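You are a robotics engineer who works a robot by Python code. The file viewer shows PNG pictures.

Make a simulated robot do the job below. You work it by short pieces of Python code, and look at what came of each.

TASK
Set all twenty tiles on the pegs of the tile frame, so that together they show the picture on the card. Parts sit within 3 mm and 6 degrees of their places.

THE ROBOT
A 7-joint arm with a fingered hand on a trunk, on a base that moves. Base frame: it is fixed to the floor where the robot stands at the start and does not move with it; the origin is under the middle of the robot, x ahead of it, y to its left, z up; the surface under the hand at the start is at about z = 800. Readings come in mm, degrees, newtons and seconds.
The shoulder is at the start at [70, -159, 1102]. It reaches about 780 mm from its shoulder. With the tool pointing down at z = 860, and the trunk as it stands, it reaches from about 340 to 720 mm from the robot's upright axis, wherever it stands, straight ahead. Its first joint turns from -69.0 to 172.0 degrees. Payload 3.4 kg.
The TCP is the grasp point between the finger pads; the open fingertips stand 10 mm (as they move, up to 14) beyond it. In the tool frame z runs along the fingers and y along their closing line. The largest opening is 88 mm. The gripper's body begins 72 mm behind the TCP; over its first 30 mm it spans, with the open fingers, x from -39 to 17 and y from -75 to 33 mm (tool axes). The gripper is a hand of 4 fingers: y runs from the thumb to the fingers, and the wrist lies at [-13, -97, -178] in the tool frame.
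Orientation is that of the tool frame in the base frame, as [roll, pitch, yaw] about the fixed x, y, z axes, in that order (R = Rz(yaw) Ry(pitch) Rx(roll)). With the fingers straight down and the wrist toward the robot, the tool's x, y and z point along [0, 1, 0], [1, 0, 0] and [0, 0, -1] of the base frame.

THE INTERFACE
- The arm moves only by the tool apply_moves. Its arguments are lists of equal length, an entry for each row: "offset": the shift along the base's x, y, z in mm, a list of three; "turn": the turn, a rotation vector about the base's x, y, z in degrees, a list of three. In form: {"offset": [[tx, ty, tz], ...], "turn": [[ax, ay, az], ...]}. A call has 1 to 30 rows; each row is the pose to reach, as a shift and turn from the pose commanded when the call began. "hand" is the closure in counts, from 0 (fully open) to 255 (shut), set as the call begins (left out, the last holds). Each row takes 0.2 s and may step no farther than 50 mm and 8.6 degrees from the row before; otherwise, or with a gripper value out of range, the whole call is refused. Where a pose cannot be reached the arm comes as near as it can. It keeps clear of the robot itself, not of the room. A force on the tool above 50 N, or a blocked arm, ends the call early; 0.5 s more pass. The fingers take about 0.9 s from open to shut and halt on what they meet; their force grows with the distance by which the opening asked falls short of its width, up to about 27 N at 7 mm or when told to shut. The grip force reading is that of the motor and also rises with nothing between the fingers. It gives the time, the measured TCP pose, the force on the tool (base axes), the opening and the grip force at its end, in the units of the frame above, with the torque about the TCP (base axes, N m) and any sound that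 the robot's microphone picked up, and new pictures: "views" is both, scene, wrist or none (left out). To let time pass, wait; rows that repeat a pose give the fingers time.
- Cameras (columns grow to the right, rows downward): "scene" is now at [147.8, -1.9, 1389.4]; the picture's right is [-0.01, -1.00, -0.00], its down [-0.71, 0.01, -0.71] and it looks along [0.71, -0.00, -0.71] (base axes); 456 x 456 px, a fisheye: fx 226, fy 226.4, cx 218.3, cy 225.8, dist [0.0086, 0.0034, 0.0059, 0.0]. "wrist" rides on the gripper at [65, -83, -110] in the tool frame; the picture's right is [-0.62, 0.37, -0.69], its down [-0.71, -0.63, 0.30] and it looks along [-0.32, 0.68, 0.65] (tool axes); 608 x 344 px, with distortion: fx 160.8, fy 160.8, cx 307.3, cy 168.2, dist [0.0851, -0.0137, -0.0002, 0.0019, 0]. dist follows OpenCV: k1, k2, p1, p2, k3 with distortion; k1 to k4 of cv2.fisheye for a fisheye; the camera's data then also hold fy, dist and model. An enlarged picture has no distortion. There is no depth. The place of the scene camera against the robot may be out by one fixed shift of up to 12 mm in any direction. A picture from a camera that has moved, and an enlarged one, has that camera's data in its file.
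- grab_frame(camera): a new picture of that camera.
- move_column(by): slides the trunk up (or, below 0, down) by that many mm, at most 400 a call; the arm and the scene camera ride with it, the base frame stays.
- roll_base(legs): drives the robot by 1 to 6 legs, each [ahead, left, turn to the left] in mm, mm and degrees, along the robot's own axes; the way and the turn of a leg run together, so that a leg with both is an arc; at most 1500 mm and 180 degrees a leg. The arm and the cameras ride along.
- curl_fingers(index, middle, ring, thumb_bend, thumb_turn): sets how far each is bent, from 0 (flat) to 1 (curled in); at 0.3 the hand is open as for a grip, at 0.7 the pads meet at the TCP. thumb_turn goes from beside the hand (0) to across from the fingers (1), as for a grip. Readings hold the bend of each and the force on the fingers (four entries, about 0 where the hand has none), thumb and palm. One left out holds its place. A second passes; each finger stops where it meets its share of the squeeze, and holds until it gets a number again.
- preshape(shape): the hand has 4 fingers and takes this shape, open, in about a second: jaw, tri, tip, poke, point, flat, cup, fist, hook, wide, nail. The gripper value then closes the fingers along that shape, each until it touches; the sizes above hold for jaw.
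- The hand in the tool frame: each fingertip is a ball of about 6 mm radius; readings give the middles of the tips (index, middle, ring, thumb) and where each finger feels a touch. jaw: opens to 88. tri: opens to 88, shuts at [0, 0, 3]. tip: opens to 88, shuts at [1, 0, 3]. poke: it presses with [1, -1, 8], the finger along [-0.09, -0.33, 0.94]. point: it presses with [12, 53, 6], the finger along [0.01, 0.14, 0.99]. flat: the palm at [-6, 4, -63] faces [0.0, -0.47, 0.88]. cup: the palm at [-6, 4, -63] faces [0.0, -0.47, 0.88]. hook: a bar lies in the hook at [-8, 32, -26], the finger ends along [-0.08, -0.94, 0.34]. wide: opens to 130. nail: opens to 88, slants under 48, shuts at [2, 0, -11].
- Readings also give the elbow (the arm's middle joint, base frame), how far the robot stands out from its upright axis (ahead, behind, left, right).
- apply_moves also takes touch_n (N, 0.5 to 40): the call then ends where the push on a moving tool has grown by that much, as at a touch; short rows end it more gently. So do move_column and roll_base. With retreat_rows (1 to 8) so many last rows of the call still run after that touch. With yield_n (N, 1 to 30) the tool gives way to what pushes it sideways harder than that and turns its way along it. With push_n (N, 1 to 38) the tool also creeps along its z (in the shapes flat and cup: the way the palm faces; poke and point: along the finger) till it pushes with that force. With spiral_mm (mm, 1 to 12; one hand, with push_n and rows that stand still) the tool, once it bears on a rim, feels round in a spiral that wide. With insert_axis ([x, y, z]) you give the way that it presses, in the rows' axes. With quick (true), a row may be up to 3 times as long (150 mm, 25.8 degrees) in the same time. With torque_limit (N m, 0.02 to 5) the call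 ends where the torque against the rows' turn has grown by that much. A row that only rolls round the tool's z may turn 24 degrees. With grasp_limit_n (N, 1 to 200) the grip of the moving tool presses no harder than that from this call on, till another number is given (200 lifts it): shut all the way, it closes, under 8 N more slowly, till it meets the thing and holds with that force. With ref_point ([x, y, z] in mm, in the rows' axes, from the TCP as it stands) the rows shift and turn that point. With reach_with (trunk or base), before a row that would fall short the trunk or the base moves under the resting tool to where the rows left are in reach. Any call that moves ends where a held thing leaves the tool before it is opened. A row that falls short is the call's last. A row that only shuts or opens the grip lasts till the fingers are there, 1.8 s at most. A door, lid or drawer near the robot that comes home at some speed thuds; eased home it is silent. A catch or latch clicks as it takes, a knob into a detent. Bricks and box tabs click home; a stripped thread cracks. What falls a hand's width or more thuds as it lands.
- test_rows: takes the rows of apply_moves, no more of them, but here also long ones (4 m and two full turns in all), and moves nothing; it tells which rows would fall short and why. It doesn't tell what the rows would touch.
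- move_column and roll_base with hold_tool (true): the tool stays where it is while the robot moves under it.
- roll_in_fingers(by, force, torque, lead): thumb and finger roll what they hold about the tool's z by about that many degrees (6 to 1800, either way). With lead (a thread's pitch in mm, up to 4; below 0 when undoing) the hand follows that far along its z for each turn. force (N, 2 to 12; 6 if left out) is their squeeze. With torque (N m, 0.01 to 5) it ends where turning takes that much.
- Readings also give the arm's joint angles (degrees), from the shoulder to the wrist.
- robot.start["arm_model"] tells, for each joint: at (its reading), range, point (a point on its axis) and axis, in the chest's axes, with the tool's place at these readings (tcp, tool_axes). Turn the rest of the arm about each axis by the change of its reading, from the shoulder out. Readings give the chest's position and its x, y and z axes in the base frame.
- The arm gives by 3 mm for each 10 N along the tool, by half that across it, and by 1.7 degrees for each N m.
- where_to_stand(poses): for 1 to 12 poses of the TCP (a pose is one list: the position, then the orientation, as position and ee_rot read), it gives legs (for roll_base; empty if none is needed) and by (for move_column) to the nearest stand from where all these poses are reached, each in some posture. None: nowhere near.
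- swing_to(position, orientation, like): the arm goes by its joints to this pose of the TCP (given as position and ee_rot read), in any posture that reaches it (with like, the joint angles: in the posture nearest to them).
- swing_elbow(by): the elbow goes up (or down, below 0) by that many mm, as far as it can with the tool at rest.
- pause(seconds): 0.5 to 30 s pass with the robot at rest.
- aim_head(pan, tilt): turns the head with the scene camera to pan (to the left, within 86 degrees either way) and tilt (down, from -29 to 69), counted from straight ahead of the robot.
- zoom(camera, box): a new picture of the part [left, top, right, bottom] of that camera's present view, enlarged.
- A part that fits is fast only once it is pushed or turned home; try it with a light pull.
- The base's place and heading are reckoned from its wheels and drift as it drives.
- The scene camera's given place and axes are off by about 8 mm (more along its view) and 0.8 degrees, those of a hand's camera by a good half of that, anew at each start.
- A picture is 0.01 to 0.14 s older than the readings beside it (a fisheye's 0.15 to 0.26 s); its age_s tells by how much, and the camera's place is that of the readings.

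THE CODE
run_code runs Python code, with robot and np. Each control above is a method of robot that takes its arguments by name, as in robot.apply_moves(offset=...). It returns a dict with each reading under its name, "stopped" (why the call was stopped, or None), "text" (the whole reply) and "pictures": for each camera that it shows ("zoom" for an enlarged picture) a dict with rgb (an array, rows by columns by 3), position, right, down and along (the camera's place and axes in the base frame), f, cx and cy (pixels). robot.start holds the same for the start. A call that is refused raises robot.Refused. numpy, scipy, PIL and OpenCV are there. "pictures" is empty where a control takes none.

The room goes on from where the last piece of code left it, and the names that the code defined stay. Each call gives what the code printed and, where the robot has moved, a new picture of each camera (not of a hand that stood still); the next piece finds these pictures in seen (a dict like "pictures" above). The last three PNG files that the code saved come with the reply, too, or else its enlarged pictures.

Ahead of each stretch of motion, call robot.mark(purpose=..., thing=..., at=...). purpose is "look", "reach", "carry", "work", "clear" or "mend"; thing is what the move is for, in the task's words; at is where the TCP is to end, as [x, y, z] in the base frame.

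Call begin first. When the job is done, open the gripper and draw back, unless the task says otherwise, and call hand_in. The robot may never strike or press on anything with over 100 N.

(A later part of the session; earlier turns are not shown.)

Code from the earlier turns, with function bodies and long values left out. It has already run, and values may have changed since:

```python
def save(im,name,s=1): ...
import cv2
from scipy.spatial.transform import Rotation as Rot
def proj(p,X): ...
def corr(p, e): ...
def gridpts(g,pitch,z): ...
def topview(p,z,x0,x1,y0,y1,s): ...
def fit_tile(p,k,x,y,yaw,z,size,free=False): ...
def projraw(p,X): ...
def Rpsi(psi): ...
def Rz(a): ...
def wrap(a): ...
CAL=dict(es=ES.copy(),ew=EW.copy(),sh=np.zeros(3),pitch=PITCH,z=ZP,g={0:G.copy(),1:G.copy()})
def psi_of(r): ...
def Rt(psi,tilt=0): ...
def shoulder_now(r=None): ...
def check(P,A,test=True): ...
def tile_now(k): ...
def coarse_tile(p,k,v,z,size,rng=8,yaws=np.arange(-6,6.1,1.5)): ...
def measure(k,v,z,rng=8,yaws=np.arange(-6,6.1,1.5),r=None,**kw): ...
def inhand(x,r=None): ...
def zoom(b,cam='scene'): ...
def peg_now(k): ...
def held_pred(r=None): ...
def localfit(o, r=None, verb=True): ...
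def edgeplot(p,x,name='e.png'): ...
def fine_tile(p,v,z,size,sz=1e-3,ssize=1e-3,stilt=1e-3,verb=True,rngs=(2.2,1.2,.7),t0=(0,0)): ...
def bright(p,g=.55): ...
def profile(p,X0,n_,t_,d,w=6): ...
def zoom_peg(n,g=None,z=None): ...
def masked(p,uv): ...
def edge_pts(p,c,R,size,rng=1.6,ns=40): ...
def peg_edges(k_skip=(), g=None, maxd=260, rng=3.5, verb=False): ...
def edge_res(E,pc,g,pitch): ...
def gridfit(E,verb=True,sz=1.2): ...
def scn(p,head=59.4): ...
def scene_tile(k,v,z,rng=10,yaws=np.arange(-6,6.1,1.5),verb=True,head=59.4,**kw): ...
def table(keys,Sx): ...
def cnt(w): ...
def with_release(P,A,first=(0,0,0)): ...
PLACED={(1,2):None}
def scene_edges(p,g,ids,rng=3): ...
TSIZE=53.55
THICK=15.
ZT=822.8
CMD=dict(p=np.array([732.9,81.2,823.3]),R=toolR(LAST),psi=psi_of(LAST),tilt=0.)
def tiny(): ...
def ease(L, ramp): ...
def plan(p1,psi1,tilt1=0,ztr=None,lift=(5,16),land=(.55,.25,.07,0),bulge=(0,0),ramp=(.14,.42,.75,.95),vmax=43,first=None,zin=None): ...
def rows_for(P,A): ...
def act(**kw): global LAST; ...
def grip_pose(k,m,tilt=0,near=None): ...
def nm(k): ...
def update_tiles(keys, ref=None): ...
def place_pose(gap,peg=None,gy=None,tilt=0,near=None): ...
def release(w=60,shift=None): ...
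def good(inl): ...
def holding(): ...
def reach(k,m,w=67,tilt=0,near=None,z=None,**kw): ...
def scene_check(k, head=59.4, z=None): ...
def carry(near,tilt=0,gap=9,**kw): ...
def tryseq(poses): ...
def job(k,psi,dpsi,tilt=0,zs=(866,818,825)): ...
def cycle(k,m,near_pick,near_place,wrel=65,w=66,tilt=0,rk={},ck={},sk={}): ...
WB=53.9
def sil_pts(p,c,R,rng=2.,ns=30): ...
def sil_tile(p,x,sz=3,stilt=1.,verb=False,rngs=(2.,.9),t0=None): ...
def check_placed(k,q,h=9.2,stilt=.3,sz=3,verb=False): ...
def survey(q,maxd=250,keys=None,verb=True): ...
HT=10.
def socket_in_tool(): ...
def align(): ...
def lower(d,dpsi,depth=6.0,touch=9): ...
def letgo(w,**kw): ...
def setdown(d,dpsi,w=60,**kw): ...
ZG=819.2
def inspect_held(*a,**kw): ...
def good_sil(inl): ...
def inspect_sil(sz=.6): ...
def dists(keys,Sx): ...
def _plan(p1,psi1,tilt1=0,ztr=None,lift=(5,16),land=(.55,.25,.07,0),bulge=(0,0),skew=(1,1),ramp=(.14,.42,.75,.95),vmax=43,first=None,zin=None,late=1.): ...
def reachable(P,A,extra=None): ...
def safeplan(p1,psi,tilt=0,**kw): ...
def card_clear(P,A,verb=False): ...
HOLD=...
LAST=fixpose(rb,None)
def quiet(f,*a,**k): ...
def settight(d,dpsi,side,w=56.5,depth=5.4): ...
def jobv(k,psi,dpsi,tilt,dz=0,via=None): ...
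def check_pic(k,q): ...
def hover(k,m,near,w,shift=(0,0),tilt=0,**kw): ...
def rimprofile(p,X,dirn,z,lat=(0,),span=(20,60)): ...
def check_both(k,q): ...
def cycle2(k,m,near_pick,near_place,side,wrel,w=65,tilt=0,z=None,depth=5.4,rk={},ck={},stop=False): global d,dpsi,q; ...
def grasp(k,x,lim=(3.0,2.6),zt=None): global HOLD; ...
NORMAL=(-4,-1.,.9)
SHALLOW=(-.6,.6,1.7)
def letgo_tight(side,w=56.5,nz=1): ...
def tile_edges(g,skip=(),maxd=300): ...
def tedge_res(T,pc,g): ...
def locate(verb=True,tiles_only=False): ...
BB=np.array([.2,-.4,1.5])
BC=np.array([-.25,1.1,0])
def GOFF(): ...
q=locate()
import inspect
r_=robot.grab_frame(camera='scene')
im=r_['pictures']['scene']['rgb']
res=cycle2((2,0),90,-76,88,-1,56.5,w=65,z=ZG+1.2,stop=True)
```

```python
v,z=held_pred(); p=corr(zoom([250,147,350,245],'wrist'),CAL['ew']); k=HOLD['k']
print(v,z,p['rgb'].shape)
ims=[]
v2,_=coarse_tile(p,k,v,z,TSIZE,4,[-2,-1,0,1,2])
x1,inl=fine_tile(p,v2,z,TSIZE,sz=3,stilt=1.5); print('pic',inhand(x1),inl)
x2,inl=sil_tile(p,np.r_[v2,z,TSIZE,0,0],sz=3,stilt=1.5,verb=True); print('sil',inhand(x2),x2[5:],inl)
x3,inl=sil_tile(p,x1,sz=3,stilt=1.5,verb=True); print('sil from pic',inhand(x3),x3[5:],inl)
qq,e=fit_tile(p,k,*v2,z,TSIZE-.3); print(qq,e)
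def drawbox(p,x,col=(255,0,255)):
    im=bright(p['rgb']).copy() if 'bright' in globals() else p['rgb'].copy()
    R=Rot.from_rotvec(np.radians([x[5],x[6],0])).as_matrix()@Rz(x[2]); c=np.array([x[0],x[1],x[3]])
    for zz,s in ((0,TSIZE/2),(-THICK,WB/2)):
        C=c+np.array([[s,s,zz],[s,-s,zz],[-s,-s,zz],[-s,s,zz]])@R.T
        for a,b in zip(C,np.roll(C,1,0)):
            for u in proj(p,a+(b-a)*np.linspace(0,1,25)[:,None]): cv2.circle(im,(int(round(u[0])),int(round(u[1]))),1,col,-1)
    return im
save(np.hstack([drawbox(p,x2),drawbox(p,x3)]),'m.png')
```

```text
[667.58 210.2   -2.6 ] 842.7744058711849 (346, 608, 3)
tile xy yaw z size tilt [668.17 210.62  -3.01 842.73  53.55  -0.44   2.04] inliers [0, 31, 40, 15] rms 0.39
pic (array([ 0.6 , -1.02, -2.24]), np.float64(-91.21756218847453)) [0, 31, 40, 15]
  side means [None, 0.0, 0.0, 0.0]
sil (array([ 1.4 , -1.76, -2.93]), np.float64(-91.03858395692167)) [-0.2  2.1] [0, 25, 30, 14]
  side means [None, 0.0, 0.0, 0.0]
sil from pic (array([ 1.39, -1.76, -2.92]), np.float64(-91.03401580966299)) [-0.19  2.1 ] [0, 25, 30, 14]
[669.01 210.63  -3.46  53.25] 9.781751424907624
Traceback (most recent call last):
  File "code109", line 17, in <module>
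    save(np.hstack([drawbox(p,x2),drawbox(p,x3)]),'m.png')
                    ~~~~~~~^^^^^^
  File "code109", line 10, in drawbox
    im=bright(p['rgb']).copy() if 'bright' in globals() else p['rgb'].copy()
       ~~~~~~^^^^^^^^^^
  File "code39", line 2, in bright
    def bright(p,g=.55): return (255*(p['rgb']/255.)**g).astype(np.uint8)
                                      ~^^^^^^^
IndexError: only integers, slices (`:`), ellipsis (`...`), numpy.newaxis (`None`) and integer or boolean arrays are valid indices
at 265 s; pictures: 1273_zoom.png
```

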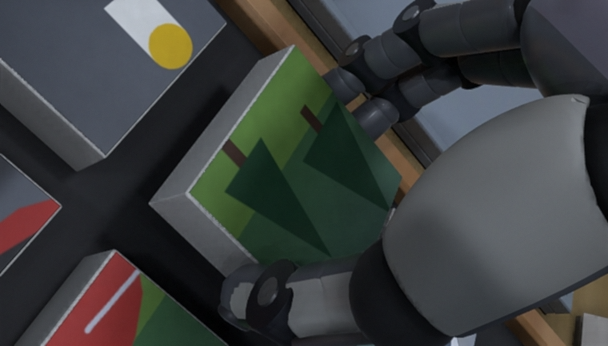

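```python
HOLD['p']=np.array([.8,-.9,-1.6])
peg=gridpts(q[:3],CAL['pitch'],q[3])[k[0]*5+k[1]]; p1,psi=place_pose(0,peg,q[2],CMD['tilt']); d=p1-LAST['position']; dpsi=wrap(psi-psi_of(LAST)); print(d,dpsi)
print(settight(d,dpsi,-1,56.5,5.6))
```

```text
[ 0.22  1.9  -9.44] 0.3559180875366792
None t 266.5 cmd [668.7 213.2 824.7] dev [-0.1  1.4  1.6] psi 88.7(88.5) F [-2.4, 0.1, 1.3] w 49.0 9.1 q [ 129   36  -65  109 -100   72   17] elb 1229.9 trunk 113.0
grid here - model [-0.45  1.31 -0.02 -1.31] sd [0.3  0.3  0.09 0.42] peg edges 2 tile edges 13 bad 0
in hand [ 1.45 -1.17 -1.9 ] yaw -90.5 tilt [1.03 0.7 ] [0, 24, 30, 14] tips y -0.55
to go [-0.11 -0.42  5.43] turn -0.41 true-cmd [ 0.37 -0.47  2.25]
SUNK 5.4 finger forces [3.4, 4.7, 0.0, 0.1, 7.9, 0.0]
None t 268.2 cmd [668.7 213.6 844.7] dev [2.3 1.4 3.1] psi 88.7(88.5) F [0.2, -0.2, 0.2] w 58.7 0.0 q [ 131   33  -68  110 -102   74   19] elb 1242.0 trunk 113.0
shift 0.4
grid here - model [-0.15  1.34  0.   -0.46] sd [0.25 0.21 0.08 0.26] peg edges 2 tile edges 19 bad 0
(2, 0) offset, height over peg [-0.05 -0.16 10.05] yaw 0.1 tilt [0.21 0.17] [15, 30, 30, 23]
   (3, 0) [-0.04 -0.69 10.39 -0.31] [30, 30, 30, 30]
   (2, 1) [-0.25 -0.53 10.26  0.19] [27, 30, 30, 17]
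True
at 268 s; pictures: scene, wrist, m.png
```

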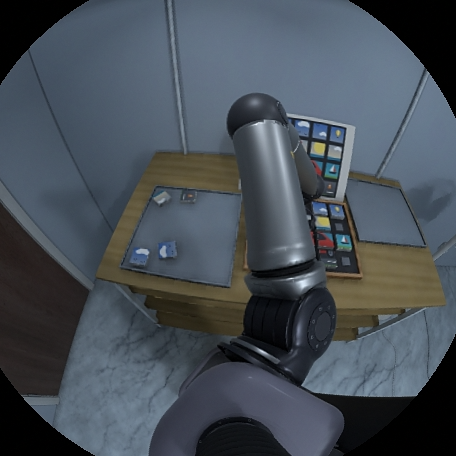

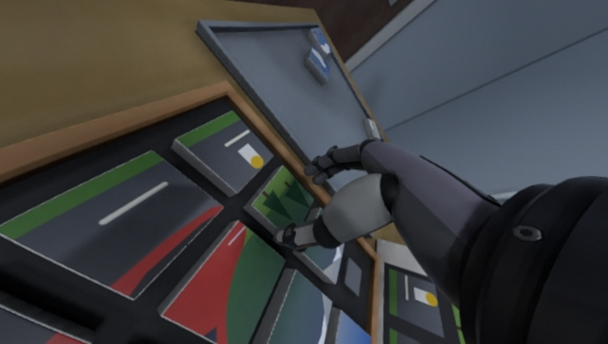

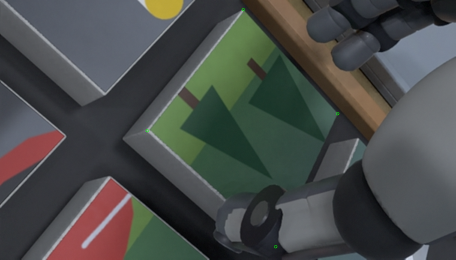

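```python
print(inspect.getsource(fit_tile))
ims=[]
for k in [(0,0),(0,2)]:
    z=CAL['z']+4; t=tile_now(k); Sx=robot.grab_frame(camera='scene')['pictures']['scene']; u=projraw(scn(Sx,59.1),[t[0],t[1],z])[0]
    p=scn(zoom([u[0]-25,u[1]-25,u[0]+25,u[1]+25]),59.1)
    for kk in [(0,0),(0,2)]:
        for dy in (0,90,180,270):
            qq,e=fit_tile(p,kk,t[0],t[1]+1.9,t[2]+dy,z,TSIZE-.3); print(k,'as',kk,dy,qq[:3]-t,'%.1f'%e)
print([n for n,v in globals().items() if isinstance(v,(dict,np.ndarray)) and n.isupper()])
tiny()
```

```text
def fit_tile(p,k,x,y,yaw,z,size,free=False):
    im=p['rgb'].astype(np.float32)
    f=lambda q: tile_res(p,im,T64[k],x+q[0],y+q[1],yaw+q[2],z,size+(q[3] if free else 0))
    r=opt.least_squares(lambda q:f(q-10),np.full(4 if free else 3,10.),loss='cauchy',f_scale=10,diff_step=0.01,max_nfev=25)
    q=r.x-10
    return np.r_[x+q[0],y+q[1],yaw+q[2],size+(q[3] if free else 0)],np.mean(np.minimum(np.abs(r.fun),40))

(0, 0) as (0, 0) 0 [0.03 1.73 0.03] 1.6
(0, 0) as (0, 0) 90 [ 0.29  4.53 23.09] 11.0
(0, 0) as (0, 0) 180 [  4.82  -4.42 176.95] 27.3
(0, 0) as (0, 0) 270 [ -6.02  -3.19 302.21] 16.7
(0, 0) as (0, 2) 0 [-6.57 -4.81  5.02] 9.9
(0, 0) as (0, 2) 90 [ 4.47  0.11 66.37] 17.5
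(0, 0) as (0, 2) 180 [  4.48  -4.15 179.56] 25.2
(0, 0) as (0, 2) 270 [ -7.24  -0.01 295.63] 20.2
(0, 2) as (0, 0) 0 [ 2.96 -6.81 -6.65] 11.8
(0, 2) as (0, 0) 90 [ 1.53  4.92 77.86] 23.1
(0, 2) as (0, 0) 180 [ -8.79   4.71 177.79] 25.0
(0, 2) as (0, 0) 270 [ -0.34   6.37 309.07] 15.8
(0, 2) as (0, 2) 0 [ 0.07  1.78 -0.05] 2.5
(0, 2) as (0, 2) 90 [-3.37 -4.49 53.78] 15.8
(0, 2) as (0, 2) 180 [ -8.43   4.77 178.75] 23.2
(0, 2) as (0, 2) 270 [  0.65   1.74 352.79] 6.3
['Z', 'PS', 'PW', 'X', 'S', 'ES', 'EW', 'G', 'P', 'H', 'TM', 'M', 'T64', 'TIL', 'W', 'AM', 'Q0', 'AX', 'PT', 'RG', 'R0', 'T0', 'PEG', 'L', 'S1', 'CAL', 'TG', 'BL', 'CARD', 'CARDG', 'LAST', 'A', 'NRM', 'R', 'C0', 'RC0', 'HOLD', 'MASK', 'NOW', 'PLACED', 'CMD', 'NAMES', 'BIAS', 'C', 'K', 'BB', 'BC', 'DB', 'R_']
at 268 s; pictures: ok.png
```

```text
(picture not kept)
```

```python
res=cycle2((0,0),0,106,-2,-1,56.5,w=65,z=ZG+1.2,stop=True); print(res)
```

```text
scene (0, 0) [0.02 1.73 0.09] err 1.6
(0, 0) [583.74 501.34 820.4 ] 106.22614940840265
rows 15 wrist dist 331..371 card 185 every row is in reach
None t 271.7 cmd [583.7 501.3 820.4] dev [-0.3  2.3  0.8] psi 106.4(106.2) F [0.1, 0.4, -0.4] w 66.6 0.0 q [125  -2 -31 112 -84  58  32] elb 1245.5 trunk 113.0
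tile in tool (array([-0.98, -0.85, -0.85]), np.float64(-0.6858664012806344)) [21, 36, 14, 0]
None t 273.1 cmd [583.7 501.3 820.4] dev [0.1 2.2 1. ] psi 106.4(106.2) F [0.7, -0.4, -0.2] w 49.3 9.3 q [125  -2 -31 112 -84  58  32] elb 1245.5 trunk 113.0
[[6.6, 28.8, 3.0], [-7.4, 29.8, 2.7], [-21.3, -6.5, -51.1], [0.8, -32.7, 3.4]] [4.6, 3.8, 0.1, 0.0, 8.4, 0.0]
in hand [-0.52 -1.39 -0.75] yaw -0.2 tilt [-0.18  0.78] [26, 37, 14, 0]
rows 22 wrist dist 324..389 card 34 every row is in reach
None t 277.9 cmd [804.  206.5 839.6] dev [0.4 1.9 0.4] psi -2.0(-2.0) F [-0.4, -0.8, -0.6] w 49.5 8.7 q [128  26 -57 107 -54  27  75] elb 1239.3 trunk 113.0
grid here - model [-0.69  2.16 -0.01 -0.04] sd [0.24 0.41 0.1  0.32] peg edges 2 tile edges 6 bad 0
in hand [ 0.44 -2.69 -2.16] yaw -0.1 tilt [ 0.71 -0.14] [25, 30, 13, 0] tips y -1.90
to go [ 0.67  0.15 -7.81] turn -0.11 true-cmd [ 0.95 -1.    0.27]
None
at 278 s; pictures: scene, wrist, m.png
```

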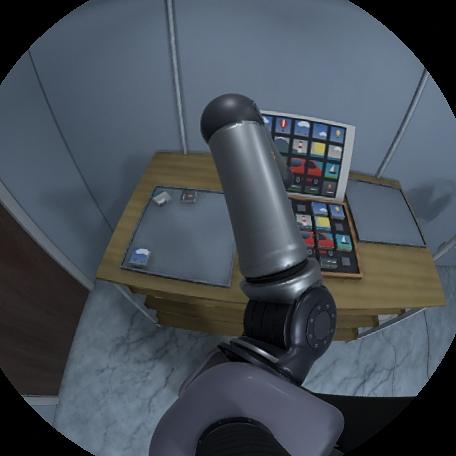

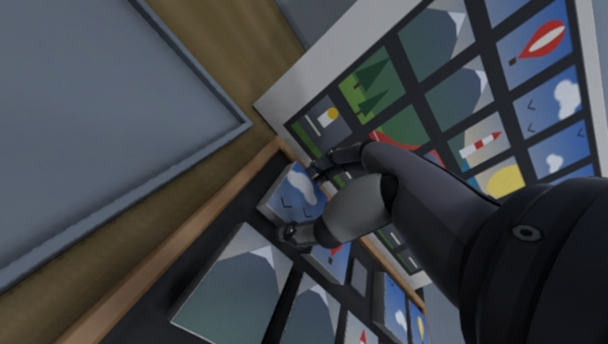

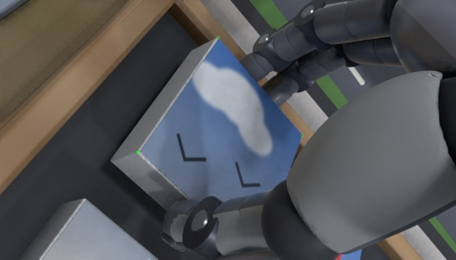

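```python
print(settight(d+[-.3,-.2,-.3],dpsi,-1,56.5,5.8))
```

```text
None t 279.7 cmd [804.3 206.5 825.7] dev [0.7 2.4 2.1] psi -1.9(-2.1) F [-0.3, 0.6, 0.8] w 49.4 9.2 q [125  27 -56 106 -51  28  74] elb 1226.8 trunk 113.0
grid here - model [-0.29  2.24  0.1   0.53] sd [0.26 0.44 0.13 0.27] peg edges 2 tile edges 8 bad 0
in hand [ 0.43 -2.53 -2.21] yaw 0.0 tilt [ 0.2  -0.27] [26, 30, 12, 0] tips y -1.90
to go [0.1  0.35 5.57] turn -0.23 true-cmd [ 0.71 -0.78  0.75]
SUNK 5.6 finger forces [4.6, 4.1, 0.0, 0.1, 8.3, 0.0]
None t 283.0 cmd [803.3 206.5 845.7] dev [-0.   2.4  1.2] psi -1.9(-2.1) F [0.1, 1.6, 0.7] w 56.3 0.1 q [129  26 -58 107 -56  26  76] elb 1242.5 trunk 113.0
shift -1.0
grid here - model [-0.99  1.88  0.02 -0.07] sd [0.23 0.41 0.09 0.3 ] peg edges 2 tile edges 9 bad 0
(0, 0) offset, height over peg [-0.32 -0.07 10.08] yaw 0.1 tilt [0.19 0.03] [30, 30, 20, 13]
   (1, 0) [-0.28  0.31 10.12  0.05] [30, 30, 16, 27]
True
at 283 s; pictures: scene, wrist, m.png
```

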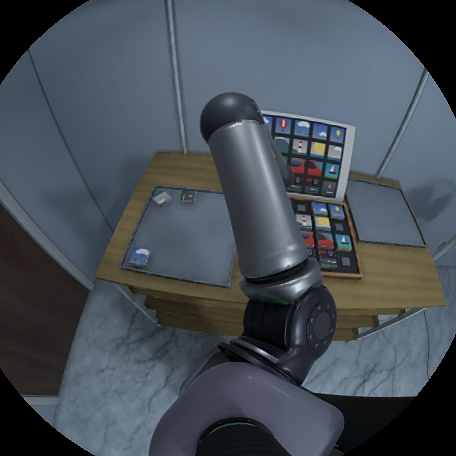

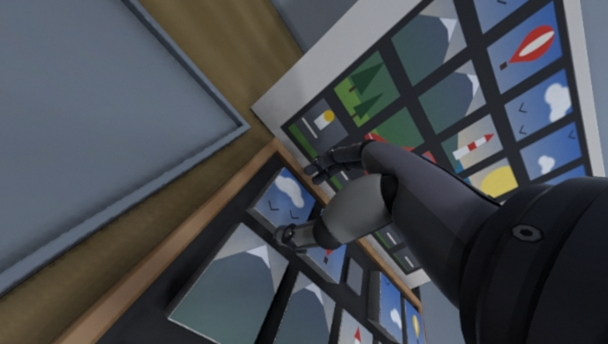

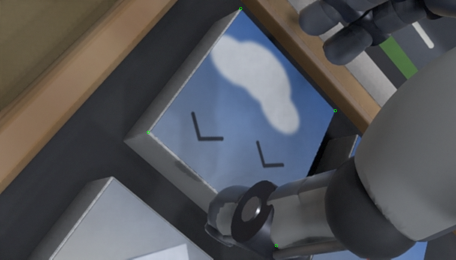

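```python
dists([(3,4),(1,4),(0,2)],shoulder_now())
up=[([760,230,866],CMD['psi'],0)]
for psi,dp in ((3,85),(93,85)):
    for tilt in (-8,0,8,15):
        print(psi,tilt,end=' '); tryseq(up+jobv((3,4),psi,dp,tilt))
print(robot.start['arm_model'])
tiny()
```

```text
(3, 4)  |  -86 (592) >   -2 (347) |    3 (465) >   87 (475) |   93 (535) >  177 (460) | -176 (648) >  -92 (327)
(1, 4)  | -132 (687) >   -2 (431) |  -42 (573) >   87 (566) |   47 (504) >  177 (575) |  137 (631) >  -92 (442)
(0, 2)  |   -1 (383) >   -2 (417) |   88 (364) >   87 (548) |  178 (498) >  177 (593) |  -91 (512) >  -92 (474)
3 -8 [339, 470, 478, 470, 454, 461] 7 every row is in reach
3 0 [339, 458, 466, 458, 469, 476] 7 every row is in reach
3 8 [339, 447, 456, 447, 484, 491] 7 every row is in reach
3 15 [339, 439, 449, 439, 499, 506] 7 every row is in reach
93 -8 [339, 504, 512, 504, 468, 475] 9 every row is in reach
93 0 [339, 528, 536, 528, 454, 461] 9 every row is in reach
93 8 [339, 553, 560, 553, 441, 448] 9 every row is in reach
93 15 [339, 573, 581, 573, 431, 439] 9 would fall short: row 5 (row 5: the arm is stretched; short by 36.0 mm and 0.0 degrees; another posture of the arm reaches the last pose; with reach_with the robot looks for a place from which the rows are in reach)
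{'at': [162.23, 10.06, 13.92, 104.02, -38.89, -27.94, 35.49], 'range': [[-66.0, 170.0], [-23.0, 147.0], [-147.0, 147.0], [2.0, 144.0], [-164.0, 164.0], [-115.0, 115.0], [-172.0, 172.0]], 'point': [[69.5, -91.2, 0.4], [69.5, -157.8, 0.4], [94.7, -172.4, 79.1], [180.2, -199.7, 255.5], [273.2, -177.5, 235.2], [439.5, -123.5, 140.7], [472.7, -123.5, 96.8]], 'axis': [[0.0, -1.0, 0.0009], [0.9524, -0.0003, -0.3048], [0.3001, -0.1739, 0.9379], [-0.1774, 0.9559, 0.234], [0.8366, 0.2717, -0.4756], [0.4635, -0.8139, 0.3503], [0.6023, -0.0006, -0.7983]], 'slides': [False, False, False, False, False, False, False], 'tcp': [536.5, -111.0, -37.1], 'tool_axes': [[-0.0001, 1.0, -0.0008], [1.0, 0.0001, 0.0006], [0.0006, -0.0008, -1.0]]}
at 283 s; pictures: scene, wrist, ok.png
```

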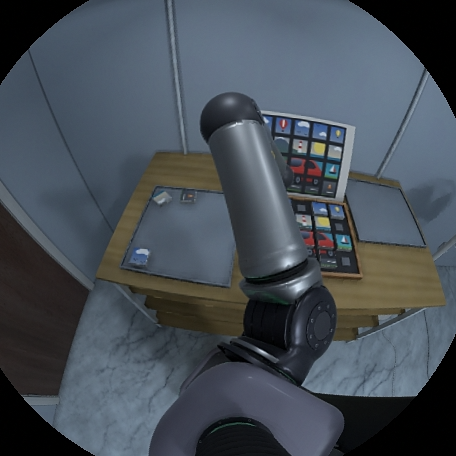

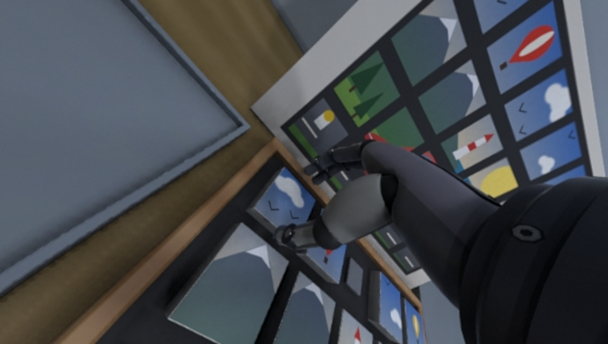

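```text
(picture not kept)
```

```python
k=(0,2)
for tilt in (-8,0,8):
    p1,psi=grip_pose(k,0,near=-1); p1[2]=ZG+1.2
    for b in (0,40,-40):
        P,A=_plan(p1,psi,tilt,lift=(),bulge=(b,0)); print(tilt,b,end=' '); check(P,A)
print(LAST['joint angles'],LAST['elbow'])
tiny()
```

```text
-8 0 rows 19 wrist dist 311..407 card 45 every row is in reach
-8 40 rows 19 wrist dist 344..407 card 43 every row is in reach
-8 -40 rows 19 wrist dist 279..407 card 46 every row is in reach
0 0 rows 19 wrist dist 304..384 card 45 every row is in reach
0 40 rows 19 wrist dist 336..384 card 43 every row is in reach
0 -40 rows 19 wrist dist 272..384 card 46 every row is in reach
8 0 rows 19 wrist dist 297..381 card 45 every row is in reach
8 40 rows 19 wrist dist 326..383 card 43 every row is in reach
8 -40 rows 19 wrist dist 264..380 card 46 every row is in reach
[128.8, 25.5, -57.8, 106.9, -55.5, 26.4, 76.2] [553.7, 321.6, 1242.5]
at 283 s; pictures: scene, wrist, ok.png
```

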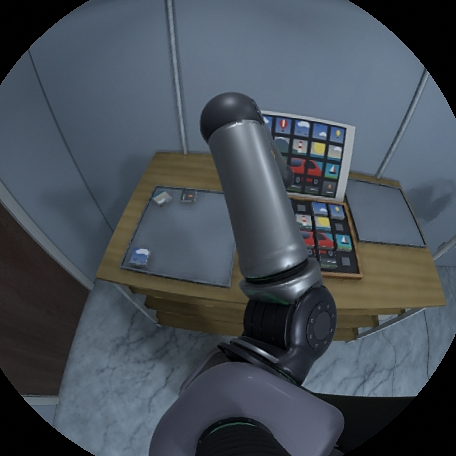

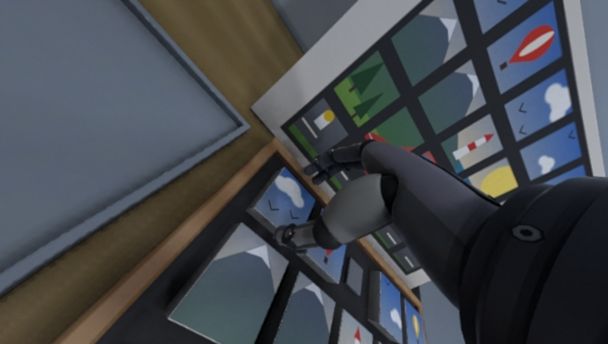

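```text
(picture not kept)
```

```python
k=(0,2); t=tile_now(k)
Sx=robot.grab_frame(camera='scene')['pictures']['scene']; u=projraw(scn(Sx,59.1),[t[0],t[1],ZT])[0]
p=scn(zoom([u[0]-30,u[1]-30,u[0]+30,u[1]+30]),59.1)
a=topview(p,CAL['z']+4,t[0]-70,t[0]+70,t[1]-70,t[1]+70,4)
save(np.hstack([cv2.resize(p['rgb'],(560,560)),a]),'s.png')
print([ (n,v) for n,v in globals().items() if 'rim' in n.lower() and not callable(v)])
up=[([700,350,866],CMD['psi'],0)]
tryseq(up+jobv(k,-1.3,-.9,0))
```

```text
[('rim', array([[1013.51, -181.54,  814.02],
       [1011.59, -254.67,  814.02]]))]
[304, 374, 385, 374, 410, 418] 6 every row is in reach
at 283 s; pictures: scene, wrist, s.png
```

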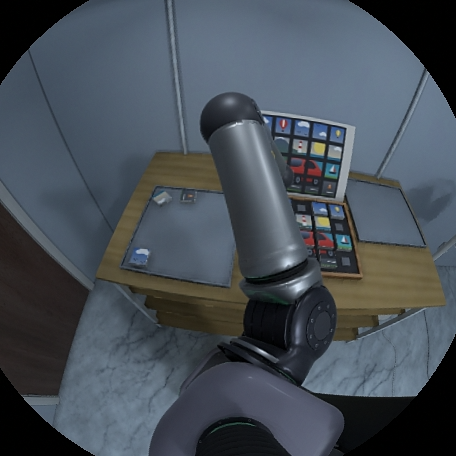

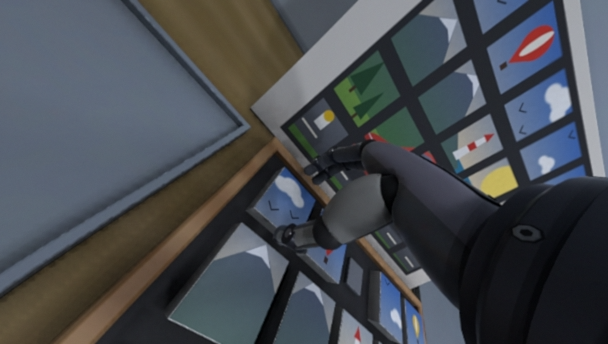

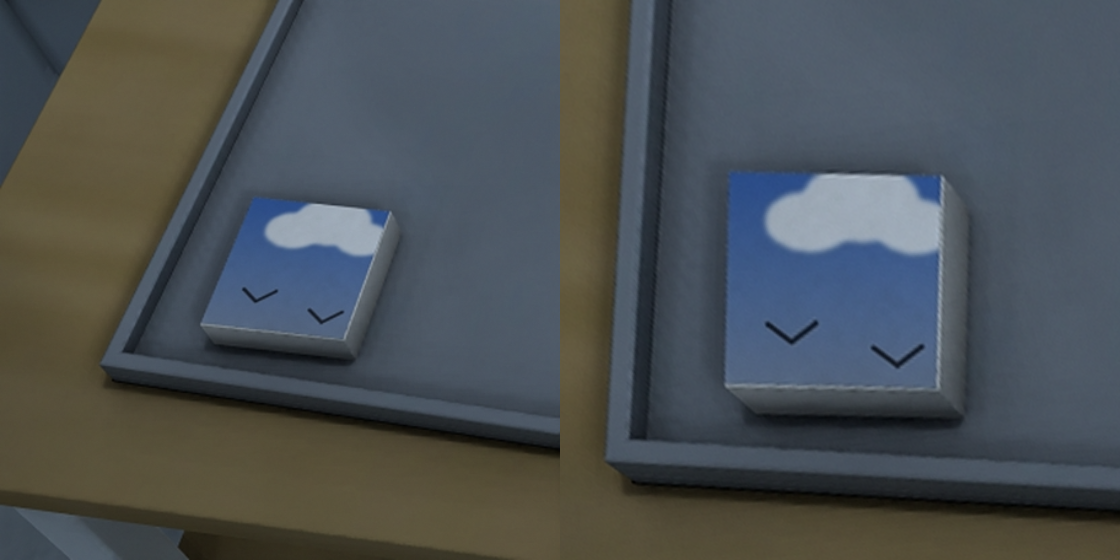

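```python
k=(0,2)
x,X,p=hover(k,0,-1,60,shift=(0,1.5))
dirn=-(Rpsi(psi_of(LAST))@[0,1,0]); rimprofile(p,X,dirn,815.8,lat=(-10,0,10,20),span=(25,60))
```

```text
scene (0, 2) [ 0.19  1.84 -0.02] err 2.6
rows 16 wrist dist 305..381 card 45 every row is in reach
None t 289.0 cmd [552.5 582.3 839.2] dev [-0.5  1.7  0.3] psi -1.1(-1.3) F [0.4, 0.3, 0.0] w 59.6 0.1 q [134 -10   6 109 107  34 -43] elb 1270.9 trunk 113.0
tile rel [ 1.14 -1.47 17.01] yaw -0.18356770359528696 [32, 40, 20, 19] [[7.2, 35.5, 3.7], [-7.4, 35.4, 2.6], [-21.5, -5.5, -47.0], [-0.2, -36.6, 3.0]]
-10 [(27.9, -9), (30.5, -27), (33.3, 6), (39.7, 20), (44.3, 6), (45.2, -9), (48.6, -23), (51.5, 10)]
0 [(28.2, -10), (30.5, -25), (33.4, 5), (40.2, 22), (44.7, 6), (45.6, -14), (49.0, -24), (52.1, 10)]
10 [(33.9, -26), (35.9, 26), (40.7, 12), (46.1, -14), (49.4, -23), (52.4, 18)]
20 [(26.2, -10), (32.0, 18), (33.2, 17), (41.2, 17), (46.5, -22), (49.8, -25)]
at 289 s; pictures: scene, wrist, m.png
```

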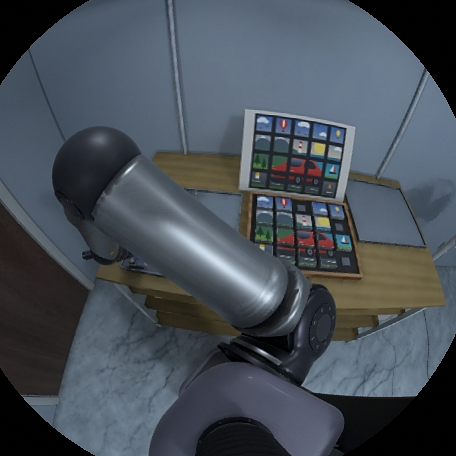

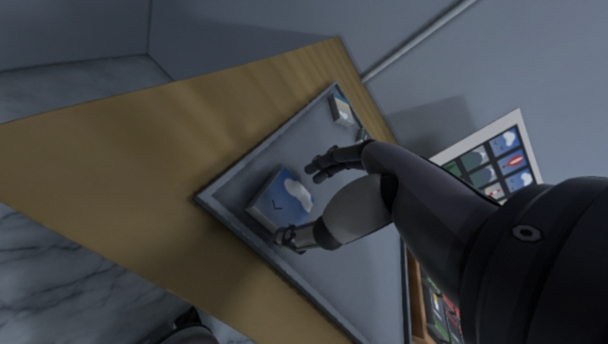

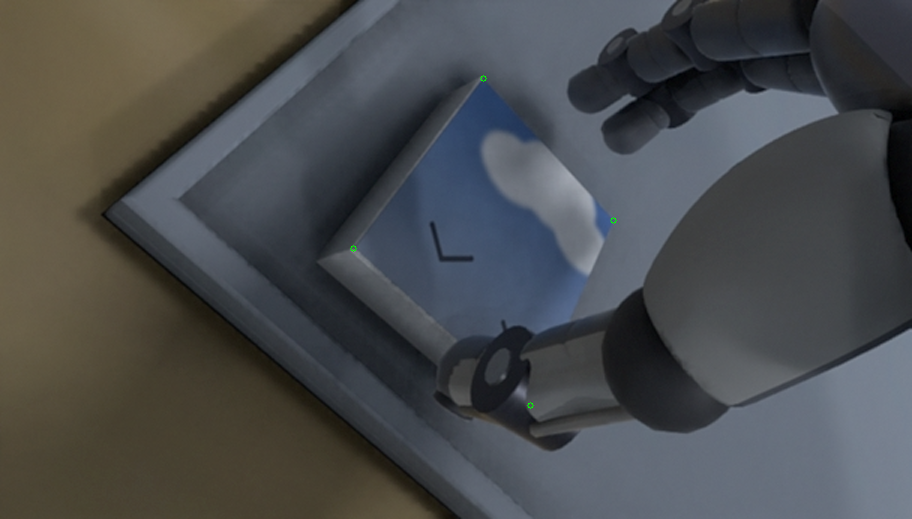

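```python
dd=Rpsi(CMD['psi'])@[1.3,1.0,17.3]
rows=[(dd*[f,f,g]).round(2).tolist() for f,g in ((.8,.3),(1,.6),(1,.85),(1,1))]
print(robot.test_rows(offset=rows,turn=[[0,0,0]]*4)['text'].split('\nfingertips')[0])
r=act(offset=rows,turn=[[0,0,0]]*4,touch_n=5); print(r['finger forces'],r['fingertips'])
x,inl,p=measure(k,x[:3],x[3],rng=4,yaws=[-1,0,1],sz=3,verb=False); print('tile in tool',inhand(x),inl)
assert not r['stopped'] and max(r['finger forces'])<1.5
xh=grasp(k,x,lim=(3.8,2.6),zt=(-4,-.5,1.2))
```

```text
every row is in reach
None t 290.3 cmd [553.5 583.5 821.9] dev [0.4 2.2 1.1] psi -1.1(-1.3) F [0.0, -0.7, 0.2] w 60.0 0.1 q [130 -10   6 107 105  34 -40] elb 1260.8 trunk 113.0
[0.0, 0.1, 0.1, 0.0, 1.6, 0.0] [[7.2, 35.5, 3.7], [-7.4, 35.4, 2.6], [-21.5, -5.5, -47.0], [0.5, -36.6, 1.5]]
tile in tool (array([-1.21, -2.57,  0.55]), np.float64(-0.4751024759351026)) [33, 39, 12, 0]
Traceback (most recent call last):
  File "code118", line 6, in <module>
    assert not r['stopped'] and max(r['finger forces'])<1.5
           ^^^^^^^^^^^^^^^^^^^^^^^^^^^^^^^^^^^^^^^^^^^^^^^^
AssertionError
at 290 s; pictures: scene, wrist, m.png
```

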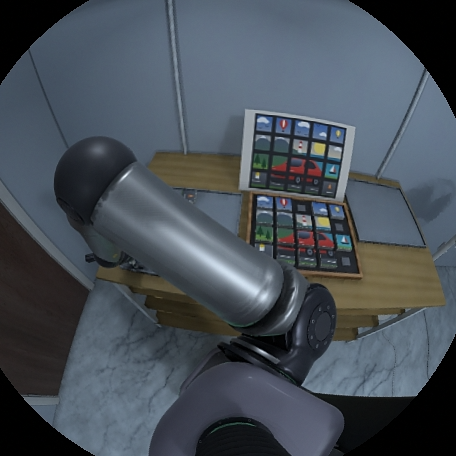

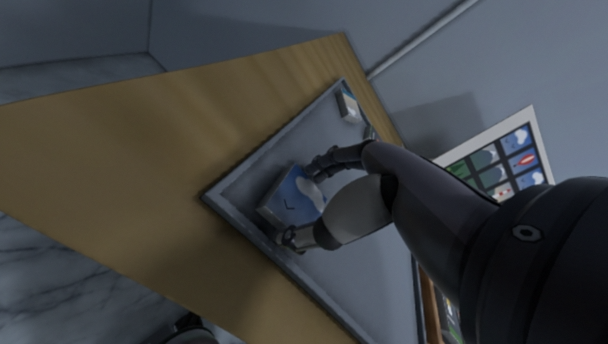

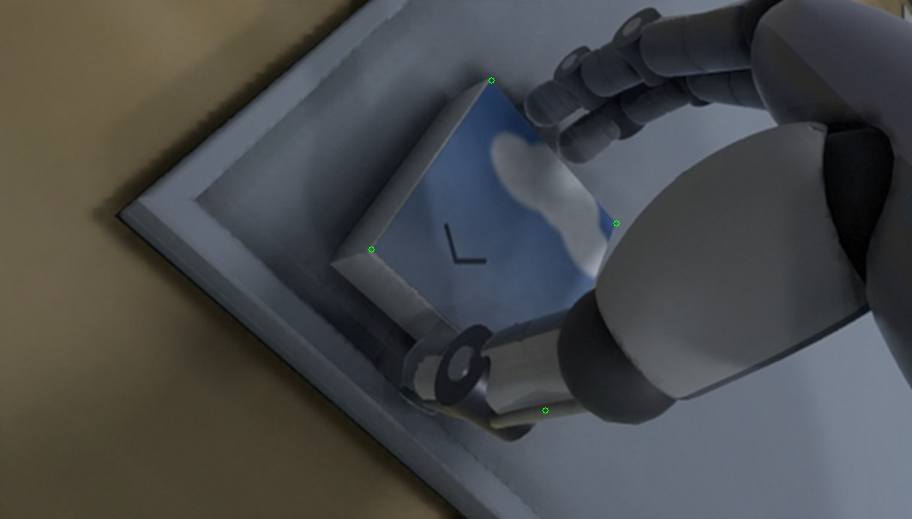

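```python
print(r['text']); tiny()
```

```text
time: 290.3
position: [553.0, 584.8, 823.8]
ee_rot: [-179.7, 0.1, 88.9]
contact_force: [0.0, -0.7, 0.2]
wrist_torque: [0.02, 0.06, -0.01]
grip_width: 60.0
gripper_force: 0.1
shape: tri
bend: [0.42, 0.43, 0.95, 0.43, 0.99]
finger forces: [0.0, 0.1, 0.1, 0.0, 1.6, 0.0]
fingertips: [[7.2, 35.5, 3.7], [-7.4, 35.4, 2.6], [-21.5, -5.5, -47.0], [0.5, -36.6, 1.5]]
touch: [-, -, -, [3.1, -40.7, 9.1]]
joint angles: [130.4, -9.9, 5.6, 107.0, 104.7, 33.7, -39.8]
elbow: [401.7, 448.7, 1260.8]
joints allow a turn about the tool's z of: [280.0, -270.0]
trunk travel left (down, up): [-727.0, 113.0]
robot x, y, heading: [154.9, 246.3, 59.1]
stands out: [534.0, 258.0, 266.0, 259.0]
chest position: [155.6, 246.8, 1103.8]
chest axes: [[0.5133, 0.8582, -0.0006], [-0.8582, 0.5133, 0.0008], [0.001, 0.0001, 1.0]]
head pan, tilt: [-52.0, 51.9]
stops so far: 1
at 290 s; pictures: ok.png
```

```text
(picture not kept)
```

```python
xh=grasp(k,x,lim=(3.8,2.6),zt=(-4,-.5,1.7)); print(LAST['touch'] if 'touch' in LAST else '')
p1,psi=place_pose(9,tilt=0,near=-2); p1-=BB+Rpsi(psi)@BC
P,A=safeplan(p1,psi,0,ztr=866,land=(.5,.15,0),zin=p1[2]+16,lift=(6,19)); check(P,A); print(np.round(P,0))
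```

```text
None t 291.7 cmd [553.5 583.5 821.9] dev [ 1.4  2.  -0.3] psi -1.1(-1.3) F [0.0, 0.7, -0.4] w 49.6 8.8 q [130 -10   6 107 105  34 -40] elb 1263.2 trunk 113.0
[[6.5, 31.2, 4.2], [-6.7, 30.6, 2.9], [-21.5, -5.5, -50.3], [0.1, -30.6, 3.2]] [4.1, 4.1, 0.0, 0.0, 8.1, 0.0]
in hand [-1.1  -0.55 -0.18] yaw -0.6 tilt [-0.62  0.46] [22, 39, 12, 0]
[[7.1, 27.3, 4.0], [-6.9, 27.3, 3.2], None, [-0.4, -26.9, 3.6]]
bulge (20, (1, 1), 1) margin 6 tests 1
rows 22 wrist dist 291..417 card 37 every row is in reach
[[554. 584. 828.]
 [554. 584. 841.]
 [557. 579. 853.]
 [566. 564. 861.]
 [583. 537. 865.]
 [603. 502. 866.]
 [624. 466. 866.]
 [644. 429. 866.]
 [664. 392. 866.]
 [683. 354. 866.]
 [701. 316. 866.]
 [719. 278. 866.]
 [736. 240. 866.]
 [752. 201. 866.]
 [767. 162. 866.]
 [780. 124. 866.]
 [791.  94. 865.]
 [796.  77. 862.]
 [798.  72. 856.]
 [798.  72. 848.]
 [798.  72. 843.]
 [798.  72. 840.]]
at 292 s; pictures: scene, wrist, m.png
```

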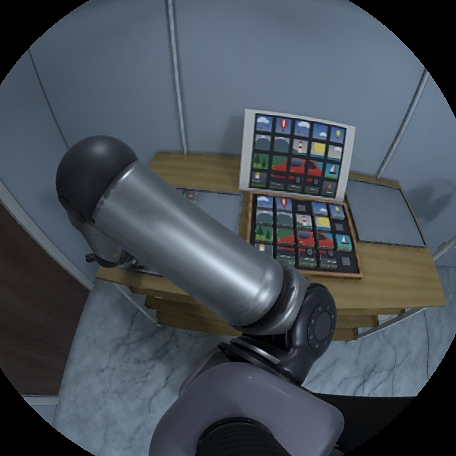

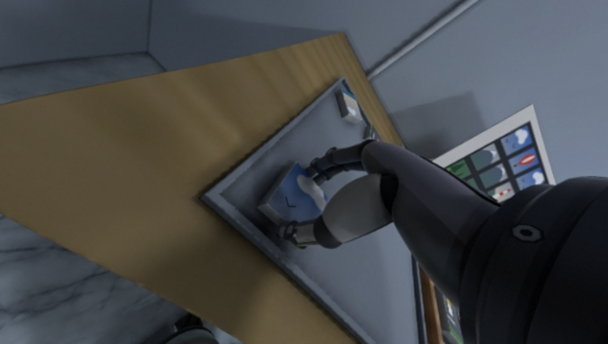

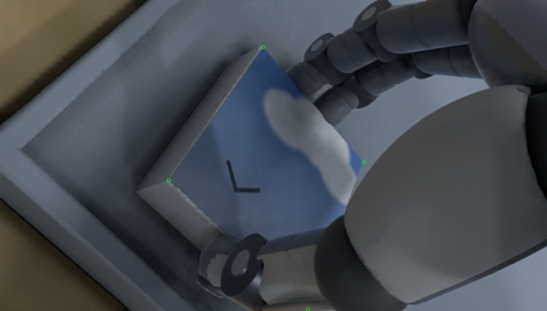

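```python
r=carry(-2); d,dpsi,q=align()
```

```text
bulge (20, (1, 1), 1) margin 6 tests 1
rows 22 wrist dist 291..417 card 37 every row is in reach
None t 297.4 cmd [798.1  71.8 840.2] dev [0.5 1.6 0.8] psi -1.1(-1.5) F [0.0, -0.6, 0.4] w 48.5 8.8 q [159  48 -76  99 -72  21  60] elb 1257.2 trunk 113.0
grid here - model [-0.43  1.9  -0.09  0.  ] sd [0.19 0.21 0.08 0.2 ] peg edges 0 tile edges 21 bad 1
in hand [ 0.05 -1.58 -1.58] yaw 0.4 tilt [ 0.71 -0.11] [22, 30, 13, 0] tips y -0.45
to go [ 0.41 -0.59 -8.02] turn -1.54 true-cmd [ 0.72 -0.91  0.48]
at 297 s; pictures: scene, wrist, m.png
```

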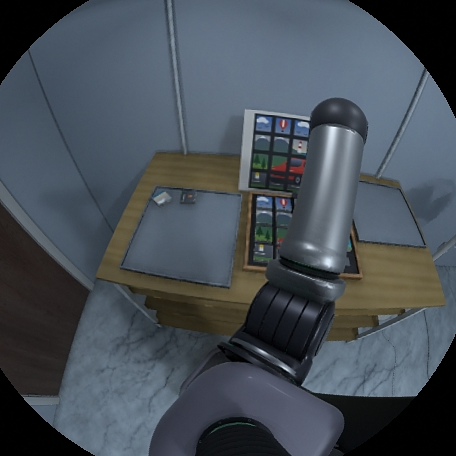

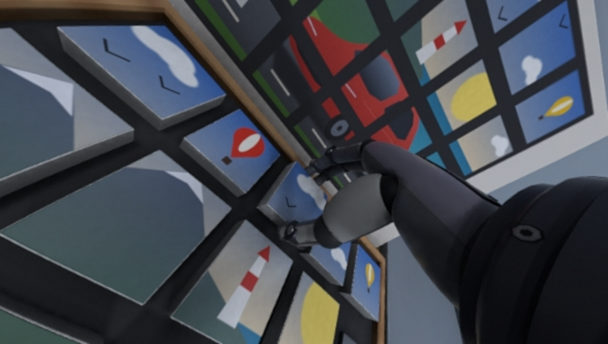

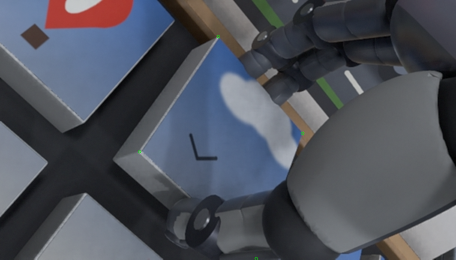

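```python
print(settight(d+[-.3,-.2,-.3],dpsi,-1,56.5,5.6))
```

```text
None t 298.6 cmd [798.2  71.  826.3] dev [0.1 4.2 1.3] psi -2.6(-3.1) F [-0.1, -0.6, -0.3] w 48.5 9.3 q [149  48 -72  99 -67  26  62] elb 1241.6 trunk 113.0
grid here - model [-0.63  2.51 -0.01 -0.95] sd [0.22 0.22 0.08 0.24] peg edges 0 tile edges 19 bad 1
in hand [ 0.03 -1.52 -1.57] yaw 0.5 tilt [ 0.28 -0.1 ] [23, 30, 13, 0] tips y -0.45
to go [ 0.24 -0.45  4.69] turn -0.08 true-cmd [ 0.71 -0.01  1.71]
SUNK 4.7 finger forces [4.5, 4.1, 0.1, 0.1, 8.6, 0.0]
None t 300.6 cmd [798.7  71.  846.3] dev [-0.7  2.5  2.5] psi -2.7(-3.1) F [0.5, 0.2, 0.6] w 57.6 0.0 q [151  46 -75 100 -72  26  67] elb 1256.1 trunk 113.0
shift 0.4
grid here - model [-0.64  2.3  -0.09 -0.5 ] sd [0.16 0.21 0.08 0.22] peg edges 0 tile edges 27 bad 1
(0, 2) offset, height over peg [-0.35  0.09 10.15] yaw 0.1 tilt [0.06 0.01] [30, 30, 21, 14]
   (1, 2) [-0.2   0.87 10.21  0.11] [30, 30, 18, 28]
   (0, 1) [ 0.07 -0.08 10.3   0.03] [30, 30, 30, 30]
True
at 301 s; pictures: scene, wrist, m.png
```

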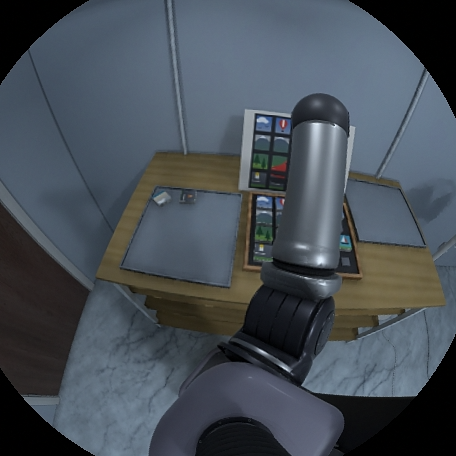

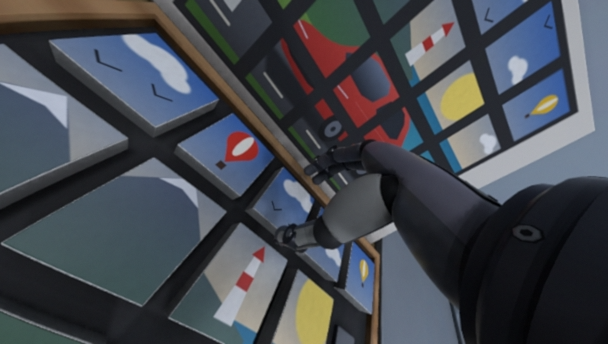

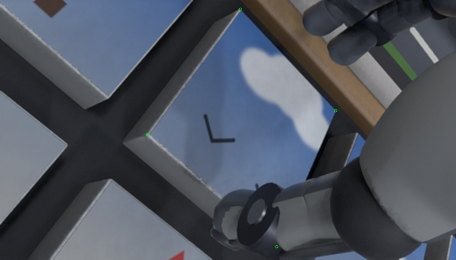

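```python
k=(1,4); t=tile_now(k); Sx=shoulder_now(); print(Sx)
def short(txt): return txt.split('\nfingertips')[0][:150]
for tilt in (-4,-2,0,2):
    p1,psi=grip_pose(k,90,near=-42); p1[2]=ZG+2.1
    for ex in (0,3,6):
        pp=p1+np.array([.75,.66,0])*ex
        P,A=_plan(pp,psi,tilt,lift=(),bulge=(0,0)); off,turn=rows_for(P,A)
        print(tilt,ex,round(np.linalg.norm(pp+Rt(psi,tilt)@[-12.5,-97,-178]-Sx)),short(robot.test_rows(offset=off,turn=turn)['text']))
g=peg_now(k); print(g)
for tilt in (-4,-2,0,2):
    up=[([790,300,866],-20,tilt)]
    tryseq(up+jobv(k,-42.5,130.3,tilt,via=(740,250,.5)))
tiny()
```

```text
[ 327.67  222.84 1104.6 ]
-4 0 587 would fall short: row 16, 17, 18, 19, 20 (row 16: the arm is stretched; short by 11.0 mm and 0.0 degrees; no clear posture reaches the last pose from 
-4 3 590 would fall short: row 15, 16, 17, 18, 19, 20 (row 15: the arm is stretched; short by 5.0 mm and 0.0 degrees; no clear posture reaches the last pose fr
-4 6 593 would fall short: row 15, 16, 17, 18, 19, 20 (row 15: the arm is stretched; short by 7.0 mm and 1.0 degrees; no clear posture reaches the last pose fr
-2 0 581 would fall short: row 18, 19, 20 (row 18: the arm is stretched; short by 8.0 mm and 0.0 degrees; the last pose is in reach with the trunk moved by -50
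-2 3 584 would fall short: row 16, 17, 18, 19, 20 (row 16: the arm is stretched; short by 5.0 mm and 0.0 degrees; the last pose is in reach with the trunk move
-2 6 587 would fall short: row 16, 17, 18, 19, 20 (row 16: the arm is stretched; short by 11.0 mm and 0.0 degrees; no clear posture reaches the last pose from 
0 0 575 every row is in reach
0 3 578 every row is in reach
0 6 581 would fall short: row 18, 19, 20 (row 18: the arm is stretched; short by 6.0 mm and 0.0 degrees; the last pose is in reach with the trunk moved by -50
2 0 569 every row is in reach
2 3 572 every row is in reach
2 6 575 every row is in reach
[724.84 -62.25 819.26]
[392, 581, 588, 581, 329, 552, 558] 9 would fall short: row 2, 3, 4 (row 2: the arm is stretched; short by 7.0 mm and 0.0 degrees; another posture of the arm reaches the last pose; with reach_with the robot looks for a place from which the rows are in reach)
[388, 575, 582, 575, 331, 556, 562] 9 would fall short: row 3 (row 3: the arm is stretched; short by 24.0 mm and 0.0 degrees; another posture of the arm reaches the last pose; with reach_with the robot looks for a place from which the rows are in reach)
[385, 568, 575, 568, 334, 561, 567] 9 every row is in reach
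[381, 562, 569, 562, 337, 566, 572] 9 every row is in reach
at 301 s; pictures: scene, wrist, ok.png
```

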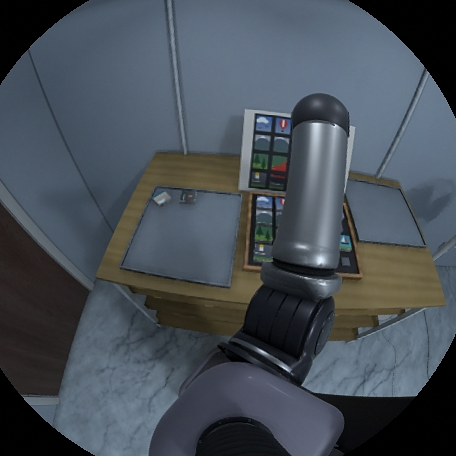

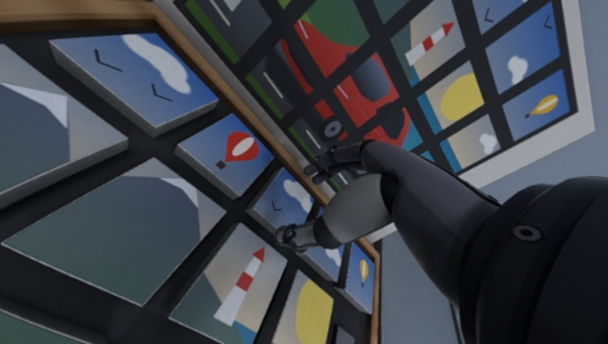

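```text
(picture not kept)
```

```python
k=(1,4); ZTGT=SHALLOW
ds,e=scene_check(k,59.1,CAL['z']+4); assert e<5 and np.hypot(ds[0],ds[1]-1.9)<2
x=reach(k,90,w=65,near=-42,tilt=1,z=ZG+2.3,lift=(),bulge=(0,0))
print(LAST['finger forces'])
a=Rpsi(psi_of(LAST)).T@(x[[0,1,3]]-LAST['position']); print(a)
```

```text
scene (1, 4) [ 0.23  1.74 -0.05] err 3.4
(1, 4) [797.1  576.42 821.5 ] -42.54181353085974
rows 20 wrist dist 378..572 card 44 every row is in reach
None t 305.2 cmd [797.1 576.4 821.5] dev [0.7 3.5 1. ] psi -42.1(-42.5) F [-0.1, 0.4, 0.8] w 66.0 0.0 q [ 92   7 -24  26 -14 -67  99] elb 1087.3 trunk 113.0
tile in tool (array([-0.45,  0.26, -1.08]), np.float64(-90.0543808971251)) [0, 19, 40, 15]
[0.0, 0.1, 0.0, 0.0, 0.0, 0.1]
[-0.47  0.26 -1.07]
at 305 s; pictures: scene, wrist, m.png
```

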